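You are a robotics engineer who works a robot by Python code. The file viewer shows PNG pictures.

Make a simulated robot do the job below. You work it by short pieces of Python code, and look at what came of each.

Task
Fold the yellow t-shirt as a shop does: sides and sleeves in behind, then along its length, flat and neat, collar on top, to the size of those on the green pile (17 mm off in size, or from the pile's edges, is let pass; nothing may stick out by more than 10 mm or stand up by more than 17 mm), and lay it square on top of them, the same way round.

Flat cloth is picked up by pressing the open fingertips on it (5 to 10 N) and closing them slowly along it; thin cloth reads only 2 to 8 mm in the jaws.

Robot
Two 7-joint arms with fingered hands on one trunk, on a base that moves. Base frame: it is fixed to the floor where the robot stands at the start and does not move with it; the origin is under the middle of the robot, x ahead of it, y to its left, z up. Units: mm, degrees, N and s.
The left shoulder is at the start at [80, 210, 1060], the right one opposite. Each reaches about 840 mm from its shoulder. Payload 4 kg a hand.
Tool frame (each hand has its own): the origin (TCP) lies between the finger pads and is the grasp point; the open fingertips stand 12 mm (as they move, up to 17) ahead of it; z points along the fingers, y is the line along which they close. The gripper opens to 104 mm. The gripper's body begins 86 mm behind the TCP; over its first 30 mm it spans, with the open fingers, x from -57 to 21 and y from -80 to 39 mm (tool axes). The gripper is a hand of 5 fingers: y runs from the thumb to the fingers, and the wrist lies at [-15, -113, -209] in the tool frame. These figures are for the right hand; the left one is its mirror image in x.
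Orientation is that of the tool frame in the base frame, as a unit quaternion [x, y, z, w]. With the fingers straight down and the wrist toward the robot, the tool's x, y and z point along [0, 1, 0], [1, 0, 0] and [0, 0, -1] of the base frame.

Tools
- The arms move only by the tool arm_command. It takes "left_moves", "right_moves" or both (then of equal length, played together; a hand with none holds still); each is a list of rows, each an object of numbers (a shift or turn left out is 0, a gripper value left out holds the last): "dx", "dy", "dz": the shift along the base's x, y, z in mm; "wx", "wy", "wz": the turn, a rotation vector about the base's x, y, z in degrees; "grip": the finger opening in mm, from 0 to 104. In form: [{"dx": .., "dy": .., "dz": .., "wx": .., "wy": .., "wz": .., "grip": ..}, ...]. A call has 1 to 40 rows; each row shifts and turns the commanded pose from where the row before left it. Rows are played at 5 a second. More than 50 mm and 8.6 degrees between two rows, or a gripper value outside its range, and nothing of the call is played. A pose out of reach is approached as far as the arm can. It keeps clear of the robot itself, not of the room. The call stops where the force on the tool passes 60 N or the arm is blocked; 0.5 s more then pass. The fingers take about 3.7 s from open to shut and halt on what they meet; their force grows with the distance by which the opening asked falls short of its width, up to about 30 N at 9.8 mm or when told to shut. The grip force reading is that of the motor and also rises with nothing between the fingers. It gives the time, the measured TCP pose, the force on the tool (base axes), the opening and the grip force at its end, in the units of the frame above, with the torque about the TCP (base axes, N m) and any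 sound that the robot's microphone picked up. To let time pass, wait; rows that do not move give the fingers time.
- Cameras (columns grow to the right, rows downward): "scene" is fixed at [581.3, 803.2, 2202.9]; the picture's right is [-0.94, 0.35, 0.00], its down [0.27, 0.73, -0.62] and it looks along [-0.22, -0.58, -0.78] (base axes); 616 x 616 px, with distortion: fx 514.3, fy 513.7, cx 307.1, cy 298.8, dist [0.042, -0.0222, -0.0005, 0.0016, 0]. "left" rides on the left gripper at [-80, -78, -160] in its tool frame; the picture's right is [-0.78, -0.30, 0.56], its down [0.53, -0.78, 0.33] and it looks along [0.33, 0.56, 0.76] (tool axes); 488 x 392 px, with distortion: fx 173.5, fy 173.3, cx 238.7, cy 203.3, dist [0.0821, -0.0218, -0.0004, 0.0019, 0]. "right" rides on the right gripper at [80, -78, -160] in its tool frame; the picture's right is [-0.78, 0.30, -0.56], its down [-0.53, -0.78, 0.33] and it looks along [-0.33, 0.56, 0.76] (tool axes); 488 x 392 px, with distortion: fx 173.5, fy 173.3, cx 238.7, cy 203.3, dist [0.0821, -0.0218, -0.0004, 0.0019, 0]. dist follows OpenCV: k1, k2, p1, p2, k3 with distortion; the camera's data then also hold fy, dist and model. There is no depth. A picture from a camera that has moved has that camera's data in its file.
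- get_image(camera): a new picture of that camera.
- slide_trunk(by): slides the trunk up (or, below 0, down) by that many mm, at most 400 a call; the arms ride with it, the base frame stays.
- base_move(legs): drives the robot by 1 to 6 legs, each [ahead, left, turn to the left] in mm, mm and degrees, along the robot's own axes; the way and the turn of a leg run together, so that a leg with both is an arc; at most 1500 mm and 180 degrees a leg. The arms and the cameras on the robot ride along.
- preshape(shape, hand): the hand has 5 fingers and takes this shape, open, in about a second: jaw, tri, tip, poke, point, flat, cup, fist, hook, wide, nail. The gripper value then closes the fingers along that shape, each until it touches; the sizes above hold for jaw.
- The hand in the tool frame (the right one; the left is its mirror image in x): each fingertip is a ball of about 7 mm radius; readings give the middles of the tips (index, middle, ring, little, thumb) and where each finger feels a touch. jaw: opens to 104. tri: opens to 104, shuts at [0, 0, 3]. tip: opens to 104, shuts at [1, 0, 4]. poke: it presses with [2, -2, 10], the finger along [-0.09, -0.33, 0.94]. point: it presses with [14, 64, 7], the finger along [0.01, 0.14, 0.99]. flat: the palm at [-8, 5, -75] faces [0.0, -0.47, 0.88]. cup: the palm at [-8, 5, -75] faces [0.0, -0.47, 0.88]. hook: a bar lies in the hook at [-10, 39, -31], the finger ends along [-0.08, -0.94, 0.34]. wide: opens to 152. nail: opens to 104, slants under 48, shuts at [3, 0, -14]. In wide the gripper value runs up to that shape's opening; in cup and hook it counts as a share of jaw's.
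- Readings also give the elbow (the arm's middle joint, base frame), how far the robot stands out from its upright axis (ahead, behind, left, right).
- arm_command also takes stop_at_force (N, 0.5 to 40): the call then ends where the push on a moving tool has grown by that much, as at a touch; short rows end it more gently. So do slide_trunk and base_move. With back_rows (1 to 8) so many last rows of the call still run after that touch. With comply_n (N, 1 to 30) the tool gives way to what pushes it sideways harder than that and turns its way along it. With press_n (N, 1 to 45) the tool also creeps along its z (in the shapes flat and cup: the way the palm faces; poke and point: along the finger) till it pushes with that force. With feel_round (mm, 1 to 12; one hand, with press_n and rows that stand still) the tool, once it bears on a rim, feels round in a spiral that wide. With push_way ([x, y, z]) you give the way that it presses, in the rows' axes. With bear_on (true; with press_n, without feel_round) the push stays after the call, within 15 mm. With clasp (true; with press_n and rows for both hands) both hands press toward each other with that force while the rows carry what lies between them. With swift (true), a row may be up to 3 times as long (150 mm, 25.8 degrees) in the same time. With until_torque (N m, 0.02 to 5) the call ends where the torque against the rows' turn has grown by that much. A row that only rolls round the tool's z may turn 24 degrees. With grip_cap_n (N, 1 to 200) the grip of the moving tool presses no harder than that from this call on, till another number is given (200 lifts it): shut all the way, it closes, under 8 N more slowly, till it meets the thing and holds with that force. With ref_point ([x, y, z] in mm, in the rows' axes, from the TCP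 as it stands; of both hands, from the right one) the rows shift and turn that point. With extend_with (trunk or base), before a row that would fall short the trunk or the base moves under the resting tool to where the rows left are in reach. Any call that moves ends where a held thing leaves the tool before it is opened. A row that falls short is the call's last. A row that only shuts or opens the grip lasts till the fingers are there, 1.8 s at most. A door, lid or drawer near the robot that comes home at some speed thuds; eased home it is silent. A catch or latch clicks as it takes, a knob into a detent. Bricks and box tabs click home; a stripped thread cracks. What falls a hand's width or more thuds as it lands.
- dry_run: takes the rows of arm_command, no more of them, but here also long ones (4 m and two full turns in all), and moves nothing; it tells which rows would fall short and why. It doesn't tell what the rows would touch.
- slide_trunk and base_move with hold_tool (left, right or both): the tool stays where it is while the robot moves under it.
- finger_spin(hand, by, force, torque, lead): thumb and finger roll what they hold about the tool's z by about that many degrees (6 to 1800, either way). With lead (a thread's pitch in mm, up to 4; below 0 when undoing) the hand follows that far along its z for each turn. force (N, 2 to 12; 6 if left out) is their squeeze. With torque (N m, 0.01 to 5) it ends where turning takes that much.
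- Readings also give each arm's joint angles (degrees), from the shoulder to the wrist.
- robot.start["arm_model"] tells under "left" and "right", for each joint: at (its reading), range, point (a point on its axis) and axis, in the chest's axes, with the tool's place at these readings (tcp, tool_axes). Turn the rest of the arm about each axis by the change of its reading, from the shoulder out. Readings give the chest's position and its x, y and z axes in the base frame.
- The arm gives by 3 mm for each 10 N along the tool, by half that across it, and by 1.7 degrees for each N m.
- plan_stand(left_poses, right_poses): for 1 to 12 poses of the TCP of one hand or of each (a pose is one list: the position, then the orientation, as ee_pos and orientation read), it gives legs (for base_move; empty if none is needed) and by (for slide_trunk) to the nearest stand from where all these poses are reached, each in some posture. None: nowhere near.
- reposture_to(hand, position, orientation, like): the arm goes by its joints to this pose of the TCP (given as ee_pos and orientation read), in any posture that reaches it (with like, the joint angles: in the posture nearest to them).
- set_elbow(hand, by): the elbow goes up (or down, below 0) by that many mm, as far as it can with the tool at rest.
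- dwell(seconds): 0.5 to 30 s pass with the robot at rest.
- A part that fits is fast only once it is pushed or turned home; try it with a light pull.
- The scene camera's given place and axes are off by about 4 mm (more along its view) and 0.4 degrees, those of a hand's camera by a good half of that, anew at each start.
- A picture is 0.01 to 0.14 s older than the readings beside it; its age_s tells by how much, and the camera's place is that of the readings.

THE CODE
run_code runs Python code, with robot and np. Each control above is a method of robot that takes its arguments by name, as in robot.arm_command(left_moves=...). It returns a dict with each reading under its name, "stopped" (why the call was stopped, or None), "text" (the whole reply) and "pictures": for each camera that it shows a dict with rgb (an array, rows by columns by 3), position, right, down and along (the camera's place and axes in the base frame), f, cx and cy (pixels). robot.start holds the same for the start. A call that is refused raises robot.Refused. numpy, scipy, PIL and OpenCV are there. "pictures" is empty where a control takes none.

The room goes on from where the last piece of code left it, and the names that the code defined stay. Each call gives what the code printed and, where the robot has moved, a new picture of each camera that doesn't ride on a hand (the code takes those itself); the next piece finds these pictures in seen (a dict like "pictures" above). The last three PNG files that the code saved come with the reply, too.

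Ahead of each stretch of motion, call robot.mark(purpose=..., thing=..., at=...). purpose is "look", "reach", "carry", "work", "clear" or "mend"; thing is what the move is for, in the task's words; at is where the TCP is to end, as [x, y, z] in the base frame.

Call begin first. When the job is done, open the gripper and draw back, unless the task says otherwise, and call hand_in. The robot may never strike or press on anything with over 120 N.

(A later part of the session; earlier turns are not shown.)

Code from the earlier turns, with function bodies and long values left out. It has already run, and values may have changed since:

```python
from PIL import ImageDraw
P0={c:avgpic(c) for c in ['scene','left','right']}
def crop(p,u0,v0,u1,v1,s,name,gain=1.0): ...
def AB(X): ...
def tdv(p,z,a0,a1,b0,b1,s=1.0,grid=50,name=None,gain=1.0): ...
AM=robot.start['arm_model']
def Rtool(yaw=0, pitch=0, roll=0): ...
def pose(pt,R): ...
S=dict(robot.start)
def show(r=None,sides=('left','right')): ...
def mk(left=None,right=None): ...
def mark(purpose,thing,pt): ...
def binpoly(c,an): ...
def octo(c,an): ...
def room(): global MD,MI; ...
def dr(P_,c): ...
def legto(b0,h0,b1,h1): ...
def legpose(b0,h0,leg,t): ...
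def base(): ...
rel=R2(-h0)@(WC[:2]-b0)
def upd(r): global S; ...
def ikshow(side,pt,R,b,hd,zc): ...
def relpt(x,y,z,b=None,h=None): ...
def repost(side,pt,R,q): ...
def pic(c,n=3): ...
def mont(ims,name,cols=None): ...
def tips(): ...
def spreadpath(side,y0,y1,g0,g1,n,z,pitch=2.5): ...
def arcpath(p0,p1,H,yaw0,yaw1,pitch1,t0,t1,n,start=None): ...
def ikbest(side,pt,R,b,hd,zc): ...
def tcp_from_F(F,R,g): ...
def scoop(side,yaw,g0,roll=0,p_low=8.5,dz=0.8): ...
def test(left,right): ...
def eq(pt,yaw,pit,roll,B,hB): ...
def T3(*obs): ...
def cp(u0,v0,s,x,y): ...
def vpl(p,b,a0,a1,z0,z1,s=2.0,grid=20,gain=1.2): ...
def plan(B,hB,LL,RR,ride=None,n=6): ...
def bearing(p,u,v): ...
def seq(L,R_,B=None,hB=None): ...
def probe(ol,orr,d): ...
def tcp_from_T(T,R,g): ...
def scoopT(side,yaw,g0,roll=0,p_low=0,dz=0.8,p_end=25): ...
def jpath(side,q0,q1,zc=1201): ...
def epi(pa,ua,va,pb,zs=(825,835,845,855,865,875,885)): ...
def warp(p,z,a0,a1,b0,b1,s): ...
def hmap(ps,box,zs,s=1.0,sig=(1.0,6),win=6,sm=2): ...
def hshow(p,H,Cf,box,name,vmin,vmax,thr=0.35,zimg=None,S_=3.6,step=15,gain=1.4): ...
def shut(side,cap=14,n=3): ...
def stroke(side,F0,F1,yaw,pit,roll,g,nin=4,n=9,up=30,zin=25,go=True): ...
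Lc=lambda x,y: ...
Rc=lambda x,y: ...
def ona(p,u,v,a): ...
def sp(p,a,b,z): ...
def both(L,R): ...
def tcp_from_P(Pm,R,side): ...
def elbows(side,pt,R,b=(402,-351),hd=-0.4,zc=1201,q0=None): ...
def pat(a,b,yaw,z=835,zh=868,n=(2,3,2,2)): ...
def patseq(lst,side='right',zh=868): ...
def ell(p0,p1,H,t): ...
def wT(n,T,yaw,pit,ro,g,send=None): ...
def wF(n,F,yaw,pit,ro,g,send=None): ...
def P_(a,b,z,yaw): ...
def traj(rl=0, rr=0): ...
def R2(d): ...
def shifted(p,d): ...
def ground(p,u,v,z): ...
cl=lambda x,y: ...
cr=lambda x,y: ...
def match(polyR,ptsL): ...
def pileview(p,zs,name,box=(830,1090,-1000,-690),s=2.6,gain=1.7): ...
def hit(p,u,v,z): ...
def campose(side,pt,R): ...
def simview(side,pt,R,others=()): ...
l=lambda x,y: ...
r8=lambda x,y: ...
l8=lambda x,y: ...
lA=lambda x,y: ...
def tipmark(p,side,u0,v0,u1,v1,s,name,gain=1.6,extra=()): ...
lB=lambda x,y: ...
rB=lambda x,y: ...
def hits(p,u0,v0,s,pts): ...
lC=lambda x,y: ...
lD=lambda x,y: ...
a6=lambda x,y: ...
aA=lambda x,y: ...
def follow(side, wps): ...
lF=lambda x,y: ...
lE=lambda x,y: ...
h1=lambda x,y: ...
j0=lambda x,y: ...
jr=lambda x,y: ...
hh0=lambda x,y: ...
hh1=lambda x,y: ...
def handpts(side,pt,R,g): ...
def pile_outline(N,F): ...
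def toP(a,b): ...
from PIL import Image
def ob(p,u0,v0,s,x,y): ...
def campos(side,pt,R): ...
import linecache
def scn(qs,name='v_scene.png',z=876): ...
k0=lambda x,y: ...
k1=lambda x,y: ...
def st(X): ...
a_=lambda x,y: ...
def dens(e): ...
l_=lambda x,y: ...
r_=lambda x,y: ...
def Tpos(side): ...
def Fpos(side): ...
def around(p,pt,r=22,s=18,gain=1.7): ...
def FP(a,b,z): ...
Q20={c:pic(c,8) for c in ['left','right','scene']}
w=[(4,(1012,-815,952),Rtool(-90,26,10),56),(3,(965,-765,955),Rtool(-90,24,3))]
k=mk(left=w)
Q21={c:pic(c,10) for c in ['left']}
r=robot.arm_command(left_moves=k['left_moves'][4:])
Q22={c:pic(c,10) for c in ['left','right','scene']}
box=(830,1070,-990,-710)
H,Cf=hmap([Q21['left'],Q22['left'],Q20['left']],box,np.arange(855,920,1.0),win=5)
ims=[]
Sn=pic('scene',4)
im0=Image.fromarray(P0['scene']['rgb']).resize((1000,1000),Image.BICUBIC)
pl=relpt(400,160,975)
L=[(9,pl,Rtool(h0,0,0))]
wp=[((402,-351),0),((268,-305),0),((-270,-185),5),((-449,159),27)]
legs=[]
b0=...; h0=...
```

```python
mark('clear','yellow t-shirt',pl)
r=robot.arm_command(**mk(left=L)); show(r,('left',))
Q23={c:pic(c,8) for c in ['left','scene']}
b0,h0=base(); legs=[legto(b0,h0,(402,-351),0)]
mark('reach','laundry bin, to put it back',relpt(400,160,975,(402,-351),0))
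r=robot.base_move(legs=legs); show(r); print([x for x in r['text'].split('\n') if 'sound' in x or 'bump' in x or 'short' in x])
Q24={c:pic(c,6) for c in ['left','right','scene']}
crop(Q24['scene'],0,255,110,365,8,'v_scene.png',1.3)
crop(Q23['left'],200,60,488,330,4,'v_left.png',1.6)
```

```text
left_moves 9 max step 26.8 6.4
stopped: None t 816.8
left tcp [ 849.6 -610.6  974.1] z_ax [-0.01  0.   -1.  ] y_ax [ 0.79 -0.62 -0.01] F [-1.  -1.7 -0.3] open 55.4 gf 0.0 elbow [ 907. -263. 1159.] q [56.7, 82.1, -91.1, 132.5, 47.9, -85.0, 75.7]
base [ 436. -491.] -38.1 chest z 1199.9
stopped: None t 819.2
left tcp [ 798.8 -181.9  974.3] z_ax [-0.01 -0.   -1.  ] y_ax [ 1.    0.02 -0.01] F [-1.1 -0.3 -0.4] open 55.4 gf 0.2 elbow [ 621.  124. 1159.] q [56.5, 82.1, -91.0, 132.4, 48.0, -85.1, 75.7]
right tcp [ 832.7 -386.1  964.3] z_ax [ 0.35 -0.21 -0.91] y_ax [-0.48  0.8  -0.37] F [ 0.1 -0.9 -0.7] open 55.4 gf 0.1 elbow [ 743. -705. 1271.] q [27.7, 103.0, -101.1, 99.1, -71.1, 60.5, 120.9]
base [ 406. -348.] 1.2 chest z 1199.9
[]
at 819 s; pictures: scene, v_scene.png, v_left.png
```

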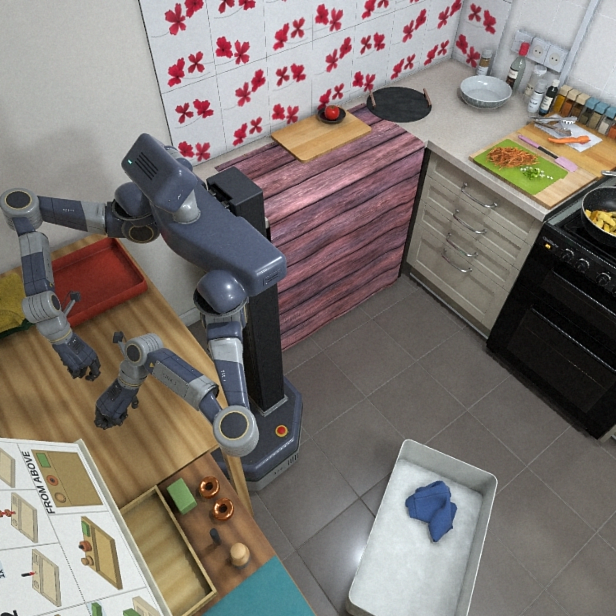

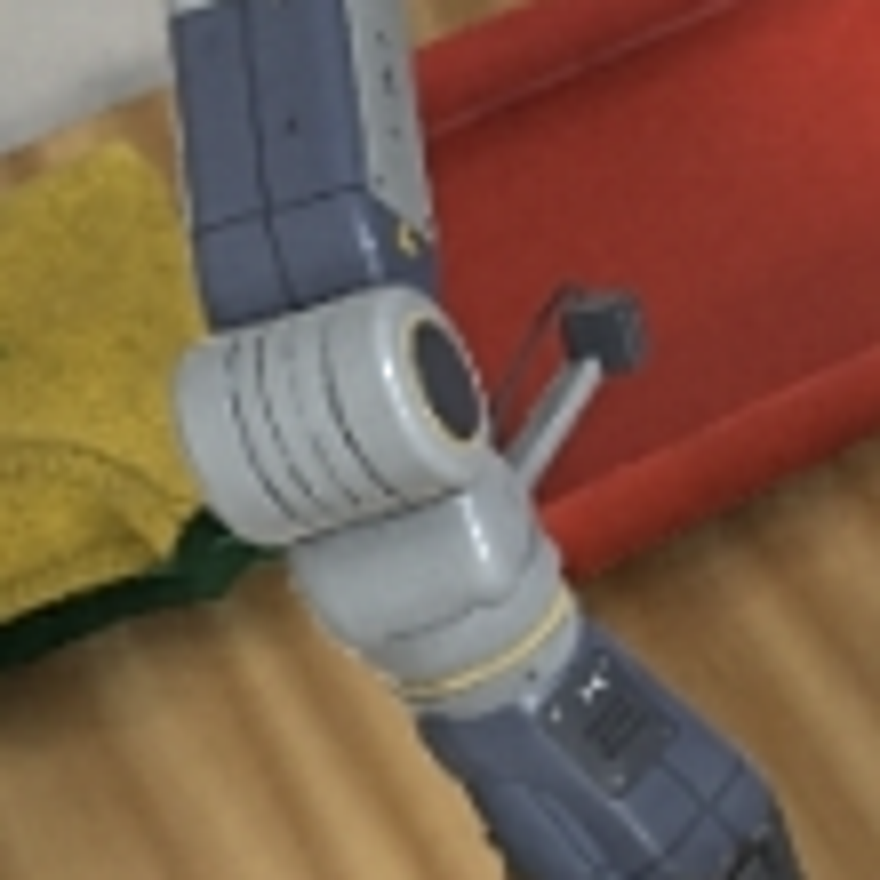

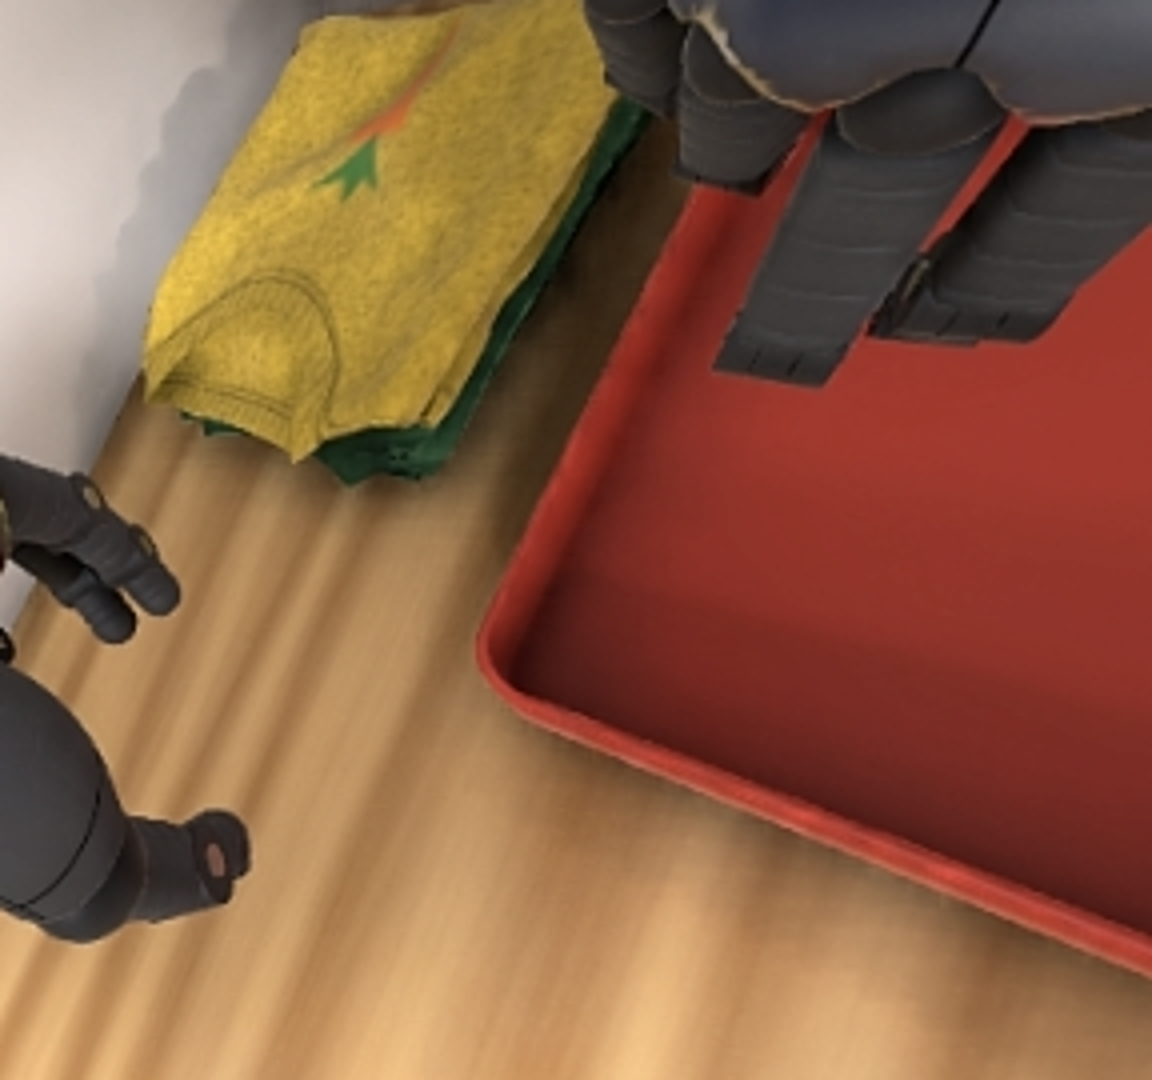

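```python
b0,h0=base(); wp=[((268,-305),0),((-270,-185),5),((-447,160),27)]; legs=[]
for b_,h_ in wp:
    legs.append(legto(b0,h0,b_,h_)); b0,h0=np.array(b_,float),h_
print(legs)
mark('reach','laundry bin, to put it back',relpt(400,160,975,(-447,160),27))
r=robot.base_move(legs=legs); show(r); print([x for x in r['text'].split('\n') if 'sound' in x or 'bump' in x or 'short' in x])
Q25={c:pic(c,6) for c in ['left','right','scene']}
mont([Image.fromarray(np.clip(q['scene']['rgb'][220:360,0:160]*1.3,0,255).astype(np.uint8)).resize((800,700),Image.BICUBIC) for q in (P0,Q25)],'v_scene.png',2)
```

```text
[[-137.6, 44.2, -1.2], [-532.4, 143.4, 5.0], [-75.5, 382.8, 22.0]]
stopped: None t 825.8
left tcp [-136.7  472.7  974.5] z_ax [-0.01 -0.01 -1.  ] y_ax [ 0.9   0.43 -0.01] F [ 1.5 -1.3 -1. ] open 55.4 gf 0.1 elbow [-423.  678. 1159.] q [56.6, 82.1, -91.0, 132.5, 48.0, -85.1, 75.8]
right tcp [-21.7 300.4 964.9] z_ax [ 0.4  -0.05 -0.91] y_ax [-0.77  0.53 -0.37] F [ 0.4 -0.8 -0.7] open 55.4 gf 0.0 elbow [  29.  -28. 1272.] q [27.7, 103.1, -101.1, 99.2, -71.1, 60.5, 120.9]
base [-426.  157.] 25.4 chest z 1199.9
[]
at 826 s; pictures: scene, v_scene.png
```

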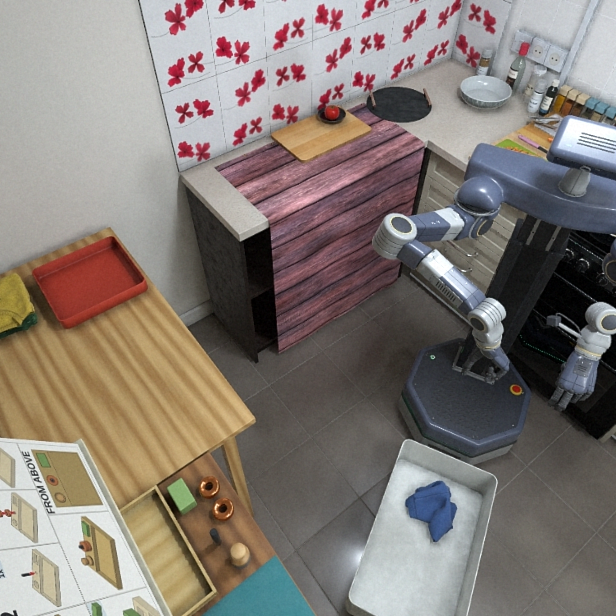

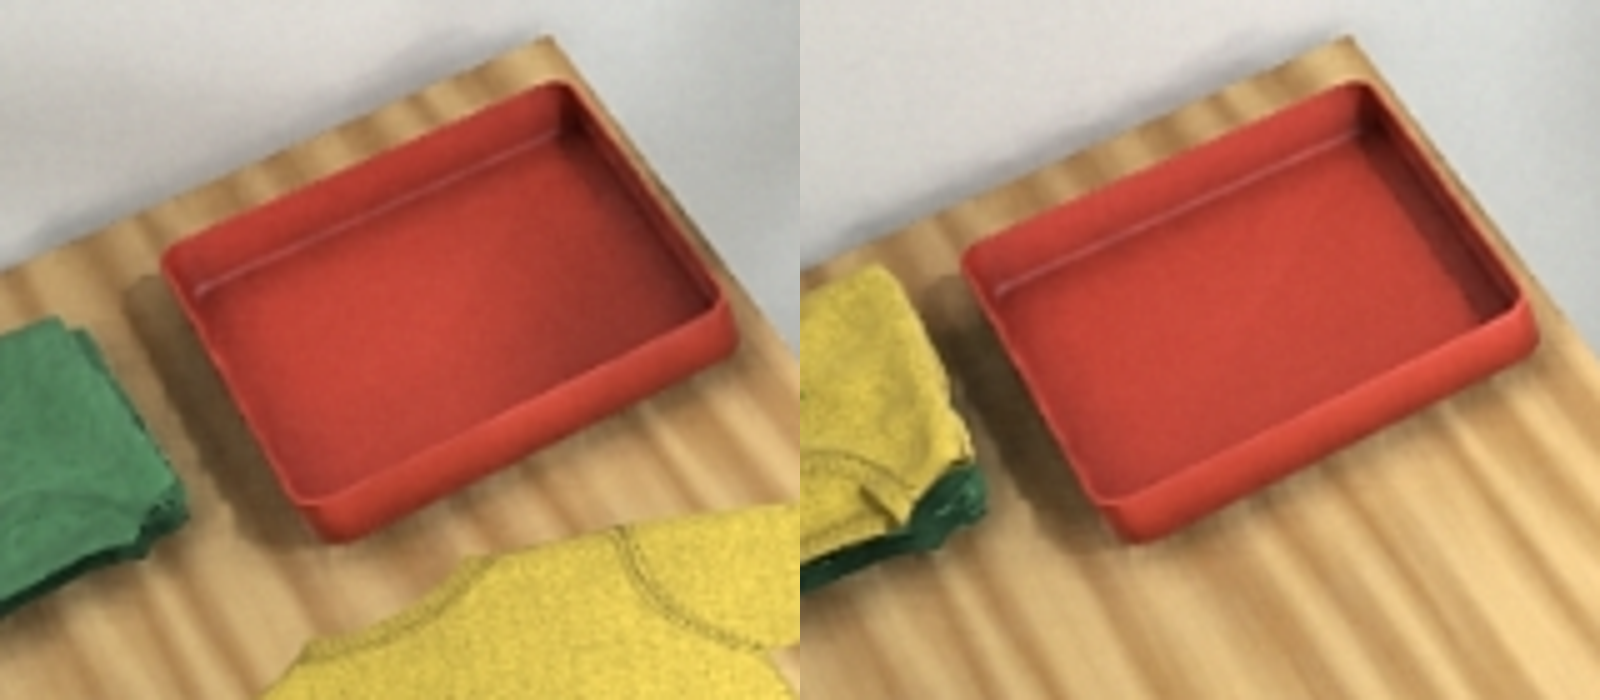

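```python
show()
ps=pic('scene')
Image.fromarray(ps['rgb']).resize((1232,1232),Image.LANCZOS).save('s.png')
tdv(ps,205,-700,1100,-900,800,0.6,100,'t.png')
pl=pic('left'); pr=pic('right')
Image.fromarray(np.hstack([pl['rgb'],pr['rgb']])).resize((1952,784),Image.LANCZOS).save('h.png')
```

```text
left tcp [-136.7  472.7  974.5] z_ax [-0.01 -0.01 -1.  ] y_ax [ 0.9   0.43 -0.01] F [ 1.5 -1.3 -1. ] open 55.4 gf 0.1 elbow [-423.  678. 1159.] q [56.6, 82.1, -91.0, 132.5, 48.0, -85.1, 75.8]
right tcp [-21.7 300.4 964.9] z_ax [ 0.4  -0.05 -0.91] y_ax [-0.77  0.53 -0.37] F [ 0.4 -0.8 -0.7] open 55.4 gf 0.0 elbow [  29.  -28. 1272.] q [27.7, 103.1, -101.1, 99.2, -71.1, 60.5, 120.9]
base [-426.  157.] 25.4 chest z 1199.9
at 826 s; pictures: s.png, t.png, h.png
```

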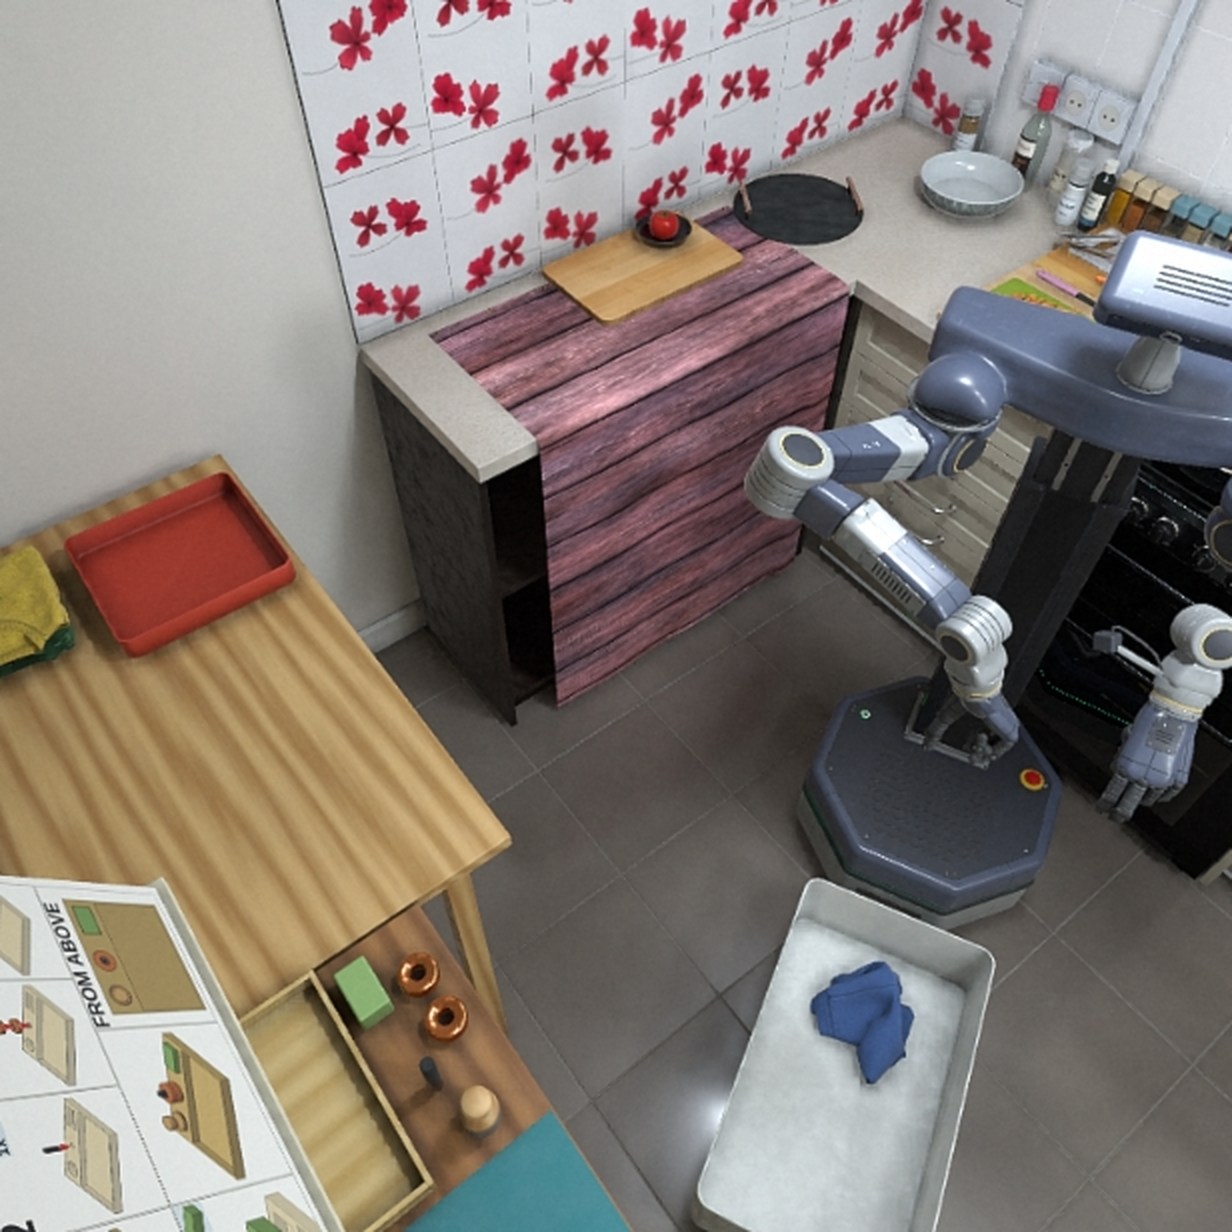

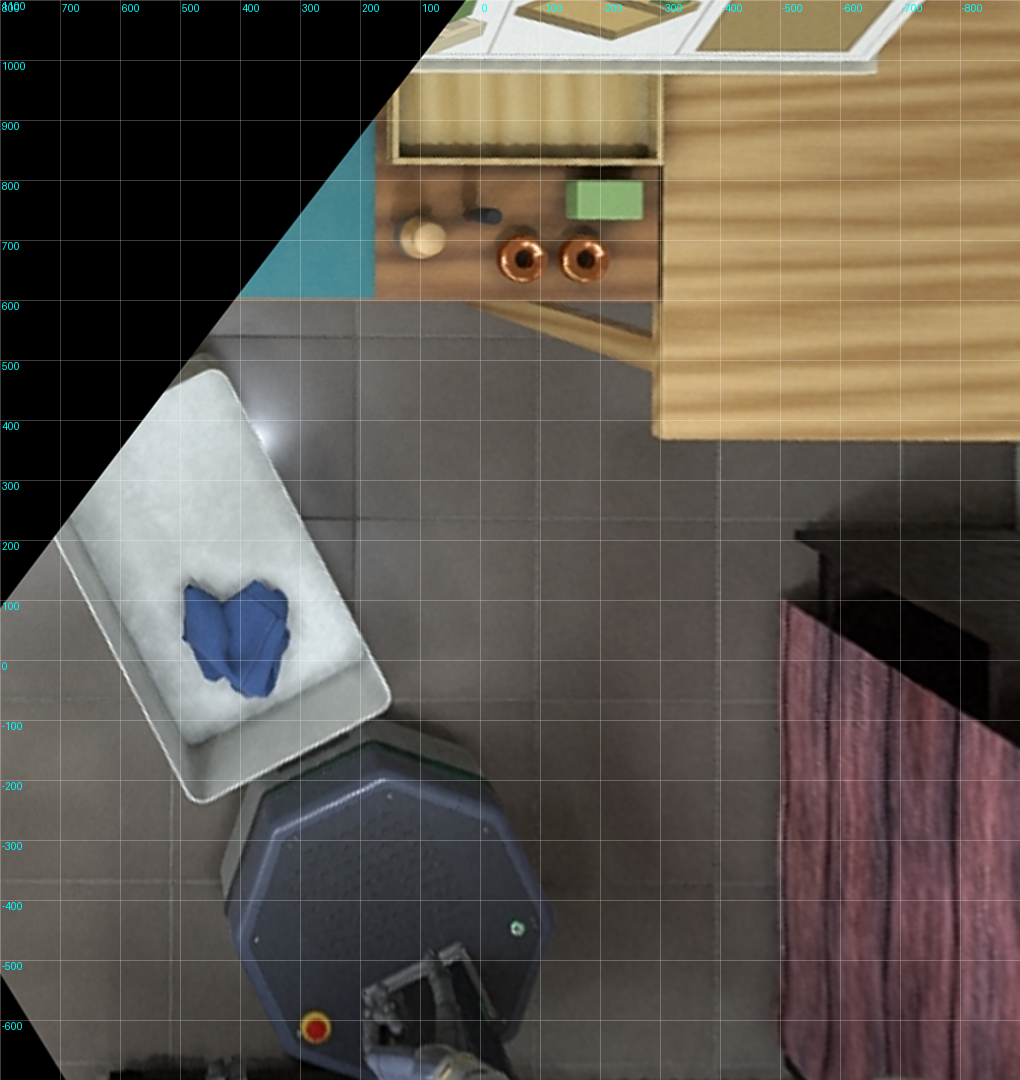

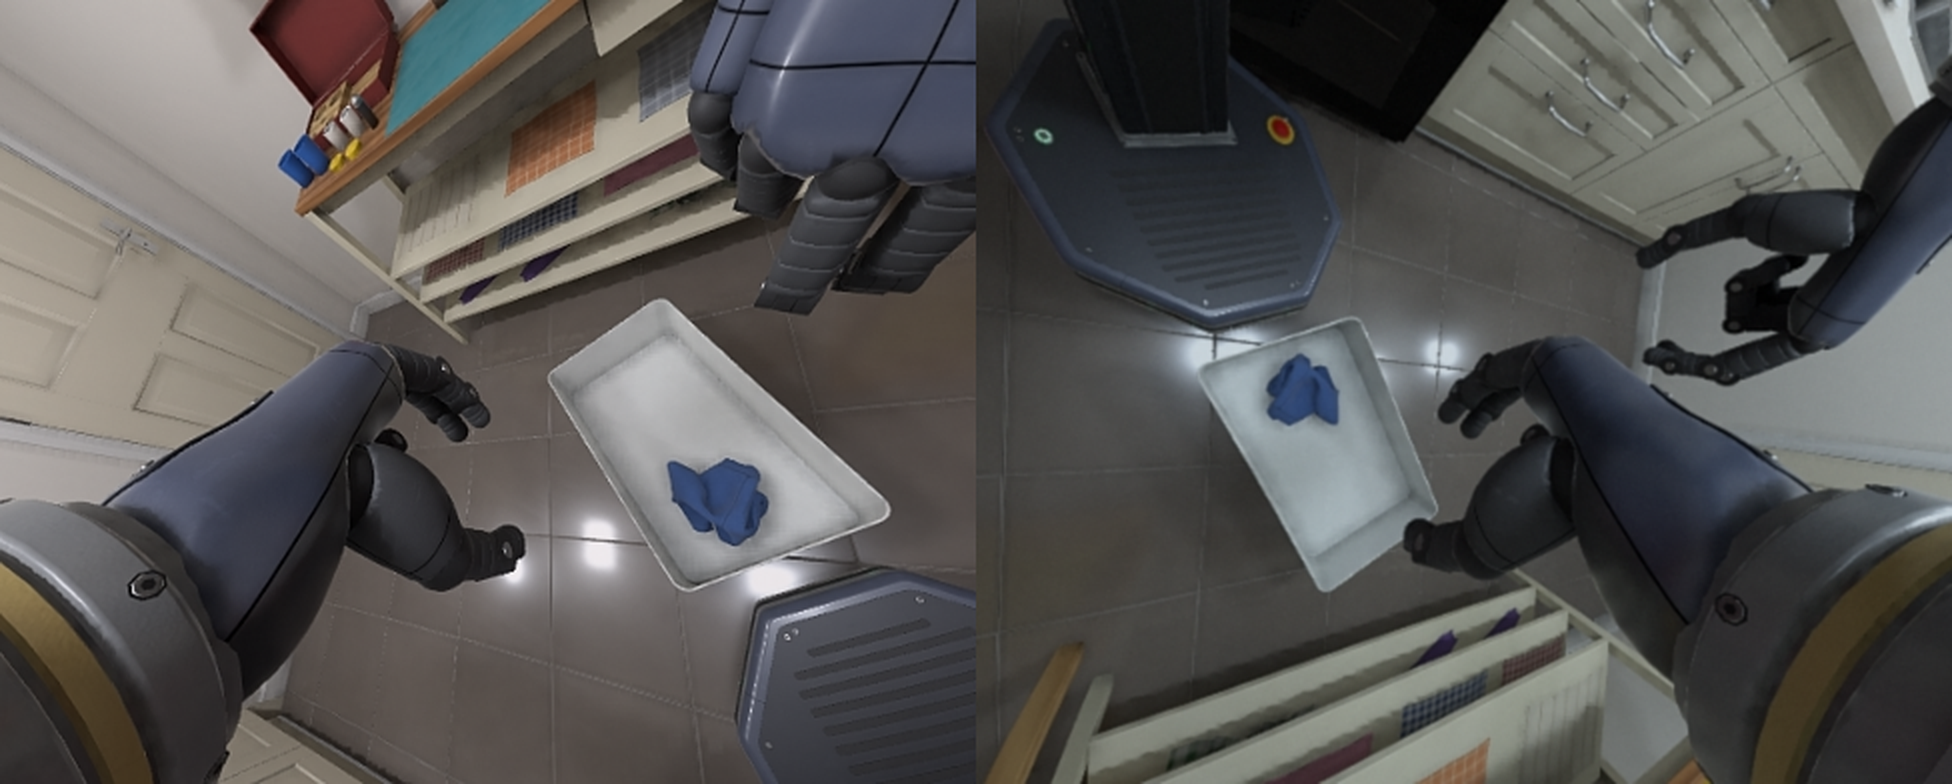

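```python
ims=[tdv(p,205,-320,60,80,560,1.6,50) for p in (ps,pl,pr)]
Image.fromarray(np.hstack([np.array(i) for i in ims])).save('t.png')
b,h=base(); print(b,h)
for zc,z in((1200,790),(660,250),(660,178)):
    qL=ikshow('left',(-209,414,z),Rtool(27),b,h,zc); qR=ikshow('right',(-113,222,z),Rtool(27),b,h,zc)
print([k for k in S.keys()])
print({k:S[k] for k in S if 'stand' in k or 'reach' in k})
```

```text
[-426.39418737  156.97674023] 25.4
l (-209, 414, 790) q [  66.   55. -142.  125.   -7.  -78.   93.] err 0.1 0.0 elbow [-466.  634. 1039.]
r (-113, 222, 790) q [  50.   47. -133.  121.   -5.  -86.   92.] err 0.1 0.0 elbow [ -67. -108. 1006.]
l (-209, 414, 250) q [  66.   55. -142.  125.   -7.  -78.   93.] err 0.1 0.0 elbow [-466.  634.  499.]
r (-113, 222, 250) q [  50.   47. -133.  121.   -5.  -86.   92.] err 0.1 0.0 elbow [ -67. -108.  466.]
l (-209, 414, 178) q [  62.   51. -147.  112.  -11.  -71.  100.] err 2.6 1.2 elbow [-449.  625.  485.]
r (-113, 222, 178) q [  50.   44. -140.  108.  -10.  -76.   99.] err 0.1 0.0 elbow [ -72. -102.  457.]
['stopped', 'text', 'time', 'left_ee_pos', 'left_orientation', 'left_wrist_force', 'left_moment', 'left_opening', 'left_finger_force', 'left_shape', 'left_fingertips', 'left_joint angles', 'left_elbow', 'right_ee_pos', 'right_orientation', 'right_wrist_force', 'right_moment', 'right_opening', 'right_finger_force', 'right_shape', 'right_fingertips', 'right_joint angles', 'right_elbow', 'trunk travel left (down, up)', 'robot x, y, heading', 'stands out', 'chest position', 'chest axes', 'pictures', 'arm_model', "left joints allow a turn about the tool's z of", "right joints allow a turn about the tool's z of", 'left_mean force', 'right_mean force', 'right hand out of reach, approached as far as the arm can', 'cut short', 'stopped in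 row 16 (left hand)', 'stopped in row 7 (left hand)', 'stopped in row 8 (right hand)', 'right_still pressing with', 'stopped in row 6 (left hand)', 'stopped in row 6 (right hand)', 'stopped in row 9 (right hand)', 'left_still pressing with']
{'stands out': [460.0, 270.0, 530.0, 430.0], 'right hand out of reach, approached as far as the arm can': 'row 1'}
at 826 s; pictures: none, as the robot has not moved
```

View t.png

```text
The path t.png is not an absolute path, it should start with `/`. Maybe you meant /t.png?
```

```python
ims=[tdv(p,205,-320,60,80,560,1.3,50) for p in (ps,pl,pr)]
Image.fromarray(np.hstack([np.array(i) for i in ims])).save('t2.png')
print(S['trunk travel left (down, up)'])
print(AM['left']['range'],AM['right']['range'])
print(robot.plan_stand(left_poses=[pose((-209,414,178),Rtool(27))],right_poses=[pose((-113,222,178),Rtool(27))])['text'][:400])
```

```text
[-575.0, 265.0]
[[-107.0, 107.0], [-66.0, 124.0], [-147.0, 147.0], [2.0, 147.0], [-164.0, 164.0], [-115.0, 115.0], [-172.0, 172.0]] [[-107.0, 107.0], [-66.0, 124.0], [-147.0, 147.0], [2.0, 147.0], [-164.0, 164.0], [-115.0, 115.0], [-172.0, 172.0]]
legs: [[-75.0, -75.0, 0.0]]
by: -500.0
at 826 s; pictures: scene, t2.png
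```

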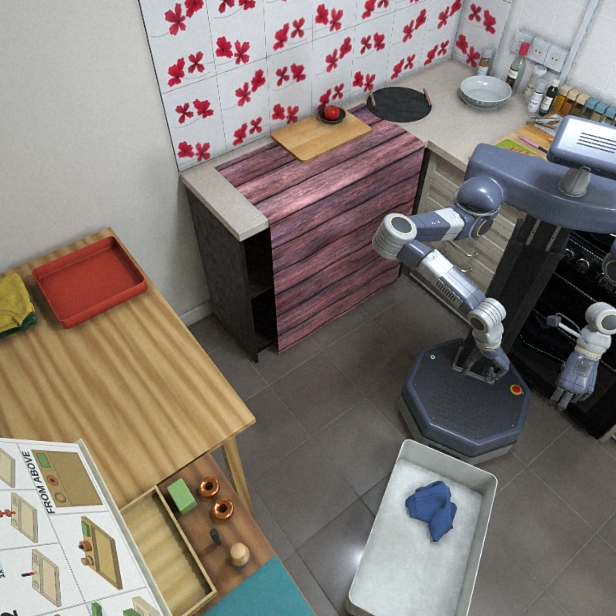

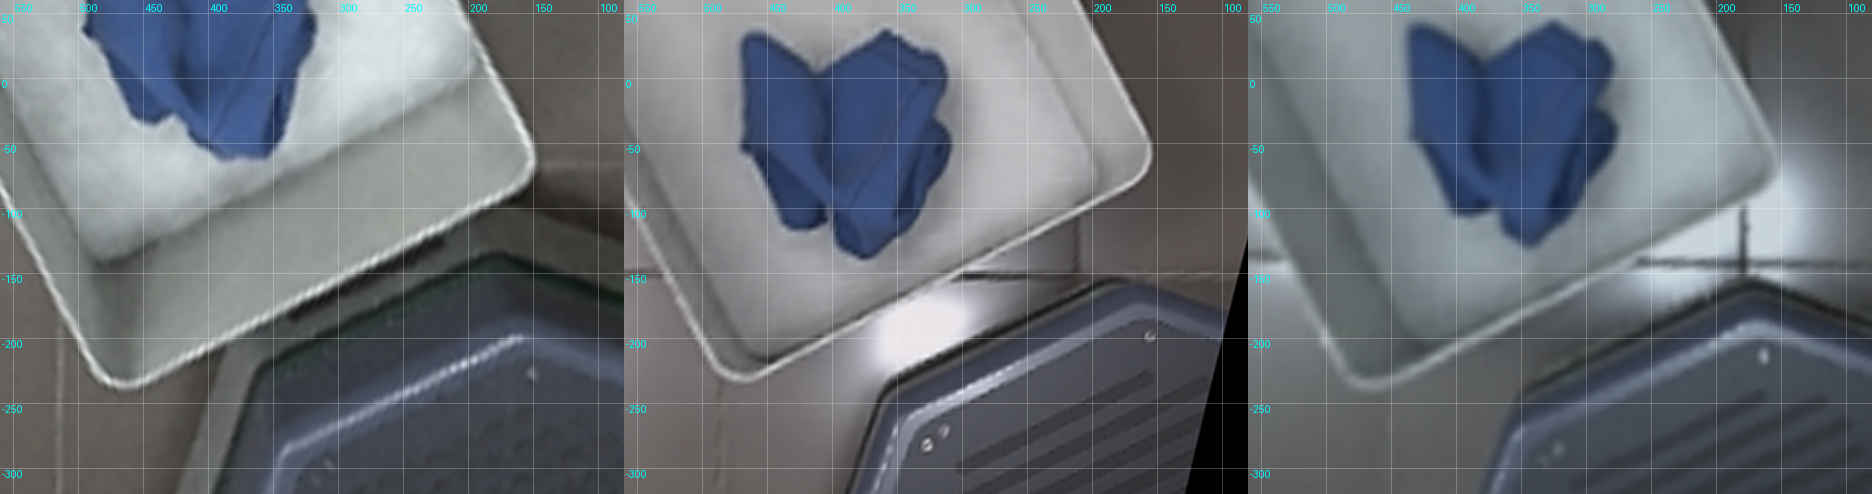

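```python
mark('reach','laundry bin',(-111,222,178))
b,h=base()
leg=legto(b,h,(-452,160),27.0); print(leg)
r=robot.base_move(legs=[leg]); upd(r); print(r['stopped'],base())
r=robot.preshape(shape='jaw',hand='right'); upd(r)
r=robot.preshape(shape='jaw',hand='left'); upd(r)
show(r)
b,h=base()
for zc,z in((1200,790),(660,178)):
    qL=ikshow('left',(-209,414,z),Rtool(27),b,h,zc); qR=ikshow('right',(-111,222,z),Rtool(27),b,h,zc)
```

```text
[-21.6, 14.0, 1.6]
None (array([-446.61622251,  160.03440189]), 27.199999999999996)
stopped: None t 829.0
left tcp [-170.1  482.8  974.5] z_ax [-0.01 -0.01 -1.  ] y_ax [ 0.89  0.46 -0.01] F [ 1.  -0.6 -1.6] open 103.3 gf 0.1 elbow [-463.  681. 1159.] q [56.6, 82.1, -91.0, 132.4, 48.0, -85.1, 75.8]
right tcp [-50.3 313.9 964.8] z_ax [ 0.41 -0.04 -0.91] y_ax [-0.78  0.51 -0.37] F [ 0.3 -0.6  0. ] open 96.1 gf 0.1 elbow [   9.  -12. 1272.] q [27.7, 103.1, -101.1, 99.2, -71.1, 60.5, 120.9]
base [-447.  160.] 27.2 chest z 1199.9
l (-209, 414, 790) q [  63.   50. -135.  122.   -4.  -79.   86.] err 0.1 0.0 elbow [-490.  621. 1017.]
r (-111, 222, 790) q [  58.   48. -133.  121.   -4.  -82.   87.] err 0.1 0.0 elbow [ -92. -121. 1009.]
l (-209, 414, 178) q [  63.   46. -142.  109.  -11.  -69.   93.] err 0.1 0.0 elbow [-487.  611.  465.]
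r (-111, 222, 178) q [  58.   45. -140.  108.  -10.  -72.   95.] err 0.1 0.0 elbow [ -97. -114.  459.]
at 829 s; pictures: scene
```

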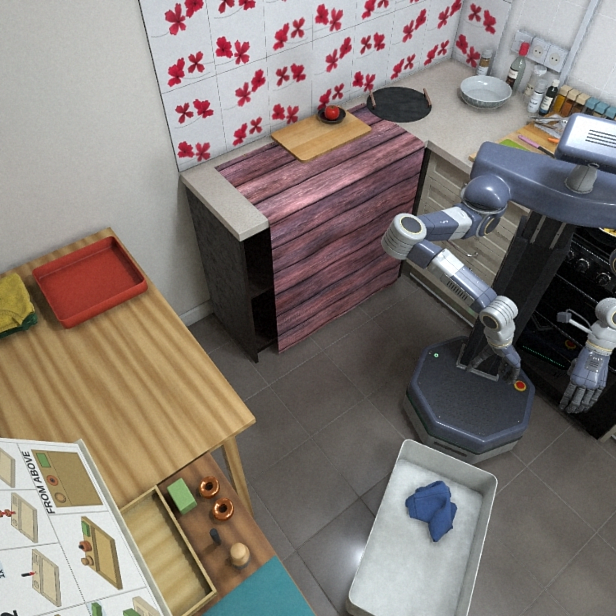

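```python
mark('reach','laundry bin',(-111,222,178))
b,h=base()
qR=ikshow('right',(-111,222,830),Rtool(27),b,h,1200)
r=repost('right',(-111,222,830),Rtool(27),qR); show(r)
L=[(7,(-209,414,800),Rtool(27),56)]; Rr=[(7,(-111,222,800),Rtool(27),56)]
test(L,Rr)
```

```text
r (-111, 222, 830) q [  58.   47. -127.  127.   -1.  -88.   82.] err 0.0 0.0 elbow [ -96. -121. 1004.]
stopped: None t 833.5
left tcp [-170.   482.6  974.6] z_ax [-0.01 -0.   -1.  ] y_ax [ 0.89  0.46 -0.01] F [ 0.1 -0.8 -1.4] open 103.7 gf 0.0 elbow [-462.  681. 1159.] q [56.5, 82.1, -91.0, 132.3, 48.0, -85.0, 75.7]
right tcp [-110.5  222.   830.1] z_ax [-0. -0. -1.] y_ax [ 0.89  0.45 -0.  ] F [ 0.7 -1.1 -0.2] open 96.1 gf 0.1 elbow [-101. -122. 1000.] q [59.1, 45.9, -126.7, 127.3, -1.1, -88.6, 80.4]
base [-447.  160.] 27.2 chest z 1199.9
left_moves 7 max step 34.1 0.1
right_moves 7 max step 5.4 0.0
every row is in reach
at 834 s; pictures: scene
```

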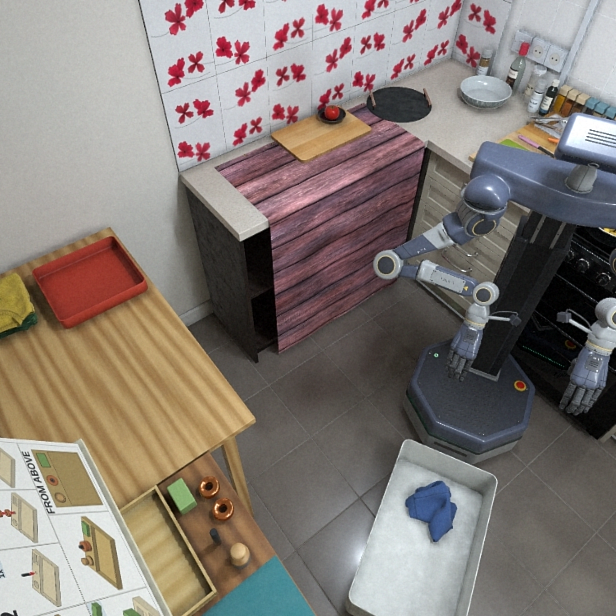

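```python
mark('reach','laundry bin',(-111,222,178))
r=robot.arm_command(**mk(left=L,right=Rr)); show(r)
if r['stopped'] is None:
    r=robot.slide_trunk(by=-400); upd(r); print(r['stopped'])
if r['stopped'] is None:
    r=robot.slide_trunk(by=-140); show(r)
ps=pic('scene'); pl=pic('left'); pr=pic('right')
Image.fromarray(np.hstack([pl['rgb'],pr['rgb']])).resize((1952,784),Image.LANCZOS).save('h.png')
ims=[tdv(p,205,-320,60,80,560,1.3,50) for p in (ps,pl,pr)]
for I in ims:
    d=ImageDraw.Draw(I)
    for a,b_ in ((-209,414),(-111,222)):
        x=(560-b_)*1.3;y=(60-a)*1.3; d.ellipse([x-3,y-3,x+3,y+3],outline='red')
Image.fromarray(np.hstack([np.array(i) for i in ims])).save('t2.png')
```

```text
left_moves 7 max step 34.1 0.1
right_moves 7 max step 5.4 0.0
stopped: None t 835.9
left tcp [-209.3  414.5  800.5] z_ax [-0.  0. -1.] y_ax [ 0.89  0.46 -0.  ] F [2.  1.3 0.7] open 56.2 gf 0.0 elbow [-441.  646. 1058.] q [52.4, 59.0, -134.5, 124.1, 0.9, -80.7, 97.6]
right tcp [-111.1  221.8  800.3] z_ax [-0.  0. -1.] y_ax [0.89 0.45 0.  ] F [ 0.8 -1.2  0.6] open 56.2 gf 0.2 elbow [-103. -127. 1001.] q [60.6, 45.9, -132.4, 122.9, -4.9, -83.3, 84.1]
base [-447.  160.] 27.2 chest z 1200.1
None
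stopped: None t 843.5
left tcp [-209.7  414.7  261.2] z_ax [-0.  0. -1.] y_ax [ 0.89  0.46 -0.  ] F [ 0.4 -0.5 -0.3] open 56.2 gf 0.0 elbow [-441.  647.  518.] q [52.4, 59.2, -134.3, 124.2, 1.2, -80.6, 97.5]
right tcp [-111.6  221.9  260.7] z_ax [ 0.  0. -1.] y_ax [0.89 0.45 0.  ] F [ 0.9 -1.5  0.6] open 56.2 gf 0.0 elbow [-102. -126.  461.] q [60.3, 46.0, -132.0, 122.9, -4.7, -83.5, 84.1]
base [-447.  160.] 27.2 chest z 659.8
at 844 s; pictures: scene, h.png, t2.png
```

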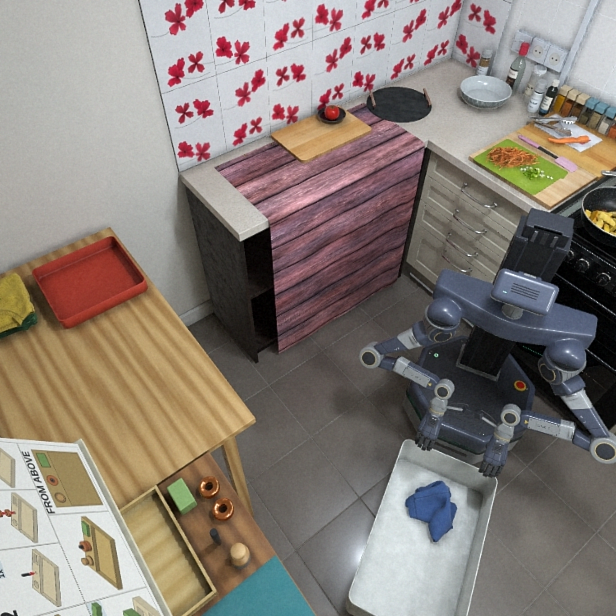

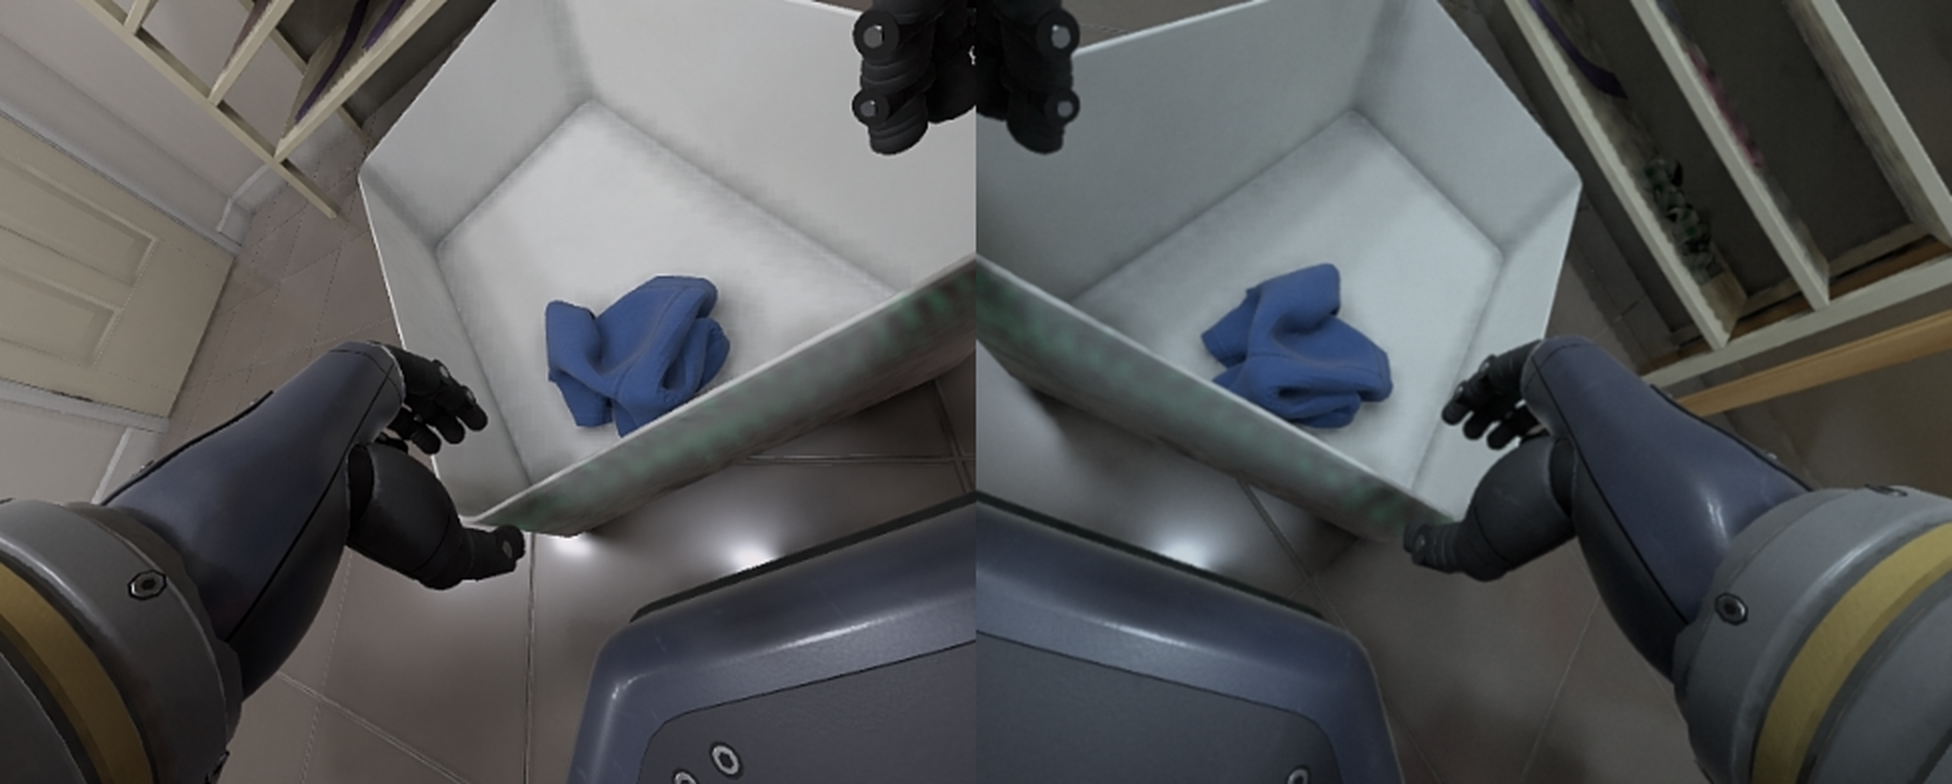

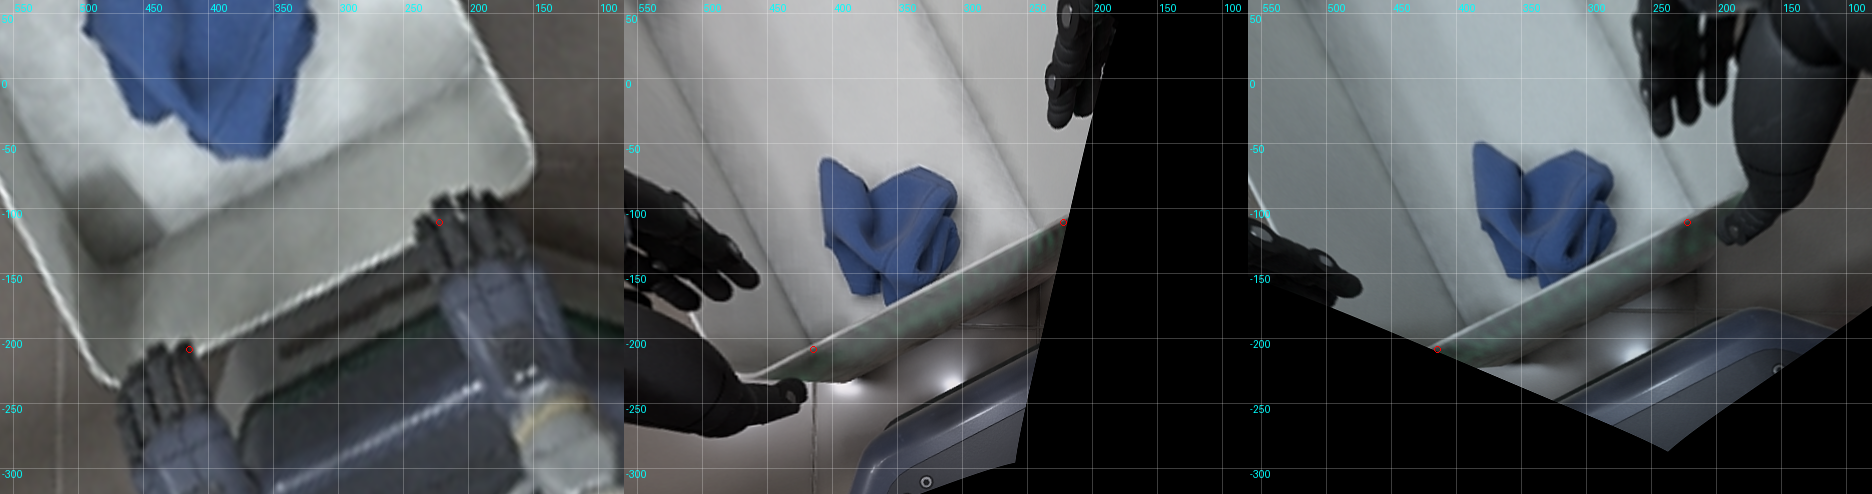

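```python
mark('reach','laundry bin',(-111,222,178))
L=[(5,(-208,414,178),Rtool(27))]; Rr=[(5,(-110,222,178),Rtool(27))]
test(L,Rr)
r=robot.arm_command(**mk(left=L,right=Rr)); show(r)
if r['stopped'] is None and abs(S['left_wrist_force'][2])<8 and abs(S['right_wrist_force'][2])<8:
    r=robot.arm_command(left_moves=[{'grip':0},{}],right_moves=[{'grip':0},{}],grip_cap_n=15); show(r)
    print(S.get('left_touch'),S.get('right_touch'))
b,h=base(); c=np.array([-157.,309.]); an=27.2
crel=R2(-h)@(c-b); print(crel)
room()
h1=-28
for t in np.linspace(0,1,7):
    hh=h+(h1-h)*t; dr(binpoly(b+R2(hh)@crel,an+hh-h),'blue')
dr(octo(b,h1),'red')
for t in np.linspace(0,1,5):
    dr(binpoly(b+R2(h1)@(crel+(rel-crel)*t),h1+(an-h)+25.9*t),'green')
leg=legto(b,h1,(-28,-1),-17.4); print(leg)
for t in np.linspace(0,1,7):
    bb,hh=legpose(b,h1,leg,t); dr(binpoly(bb+R2(hh)@rel,hh+25.9),'orange'); dr(octo(bb,hh),'red')
dr(binpoly((350,-420),8.5),'black')
MI.save('m.png')
tdv(P0['scene'] if 'scene' in P0 else P0,205,-300,1100,-900,300,0.7,100,'t.png')
```

```text
left_moves 5 max step 20.6 0.0
right_moves 5 max step 20.5 0.0
every row is in reach

left_moves 5 max step 20.6 0.0
right_moves 5 max step 20.5 0.0
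stopped: None t 845.0
left tcp [-208.3  414.1  177.5] z_ax [-0.  0. -1.] y_ax [ 0.89  0.46 -0.  ] F [-0.4  1.2  1. ] open 56.2 gf 0.1 elbow [-441.  629.  491.] q [52.0, 52.7, -142.4, 109.1, -7.8, -71.0, 103.9]
right tcp [-110.1  221.9  176.8] z_ax [-0.  0. -1.] y_ax [0.89 0.45 0.  ] F [ 0.2 -0.9  1.2] open 56.2 gf 0.0 elbow [-111. -122.  451.] q [61.4, 43.0, -140.6, 108.0, -12.2, -71.2, 92.0]
base [-447.  160.] 27.2 chest z 660.1
stopped: None t 848.0
left tcp [-208.2  413.6  177.3] z_ax [-0.  0. -1.] y_ax [ 0.89  0.45 -0.  ] F [-0.2  0.6 -0.4] open 0.0 gf 14.8 elbow [-439.  629.  491.] q [51.9, 52.7, -142.4, 109.1, -7.8, -70.8, 103.7]
right tcp [-110.6  221.7  176.5] z_ax [-0.  0. -1.] y_ax [0.89 0.46 0.  ] F [-1.5 -1.8  1.1] open 0.0 gf 14.6 elbow [-111. -122.  451.] q [61.4, 43.1, -140.6, 108.1, -12.1, -71.0, 91.9]
base [-447.  160.] 27.2 chest z 660.0
[[-2.2, -0.4, 4.2], [11.2, -0.8, 3.1], [27.2, -0.7, 1.4], [43.0, -2.3, -12.1], [-0.1, -5.4, 3.2]] [[4.9, -0.7, 3.2], [-10.5, -1.0, 2.6], None, [-43.4, -1.5, -11.4], [0.5, -5.0, 2.4]]
[3.25610319e+02 1.79930483e-01]
[448.9, 13.0, 10.6]
at 848 s; pictures: scene, m.png, t.png
```

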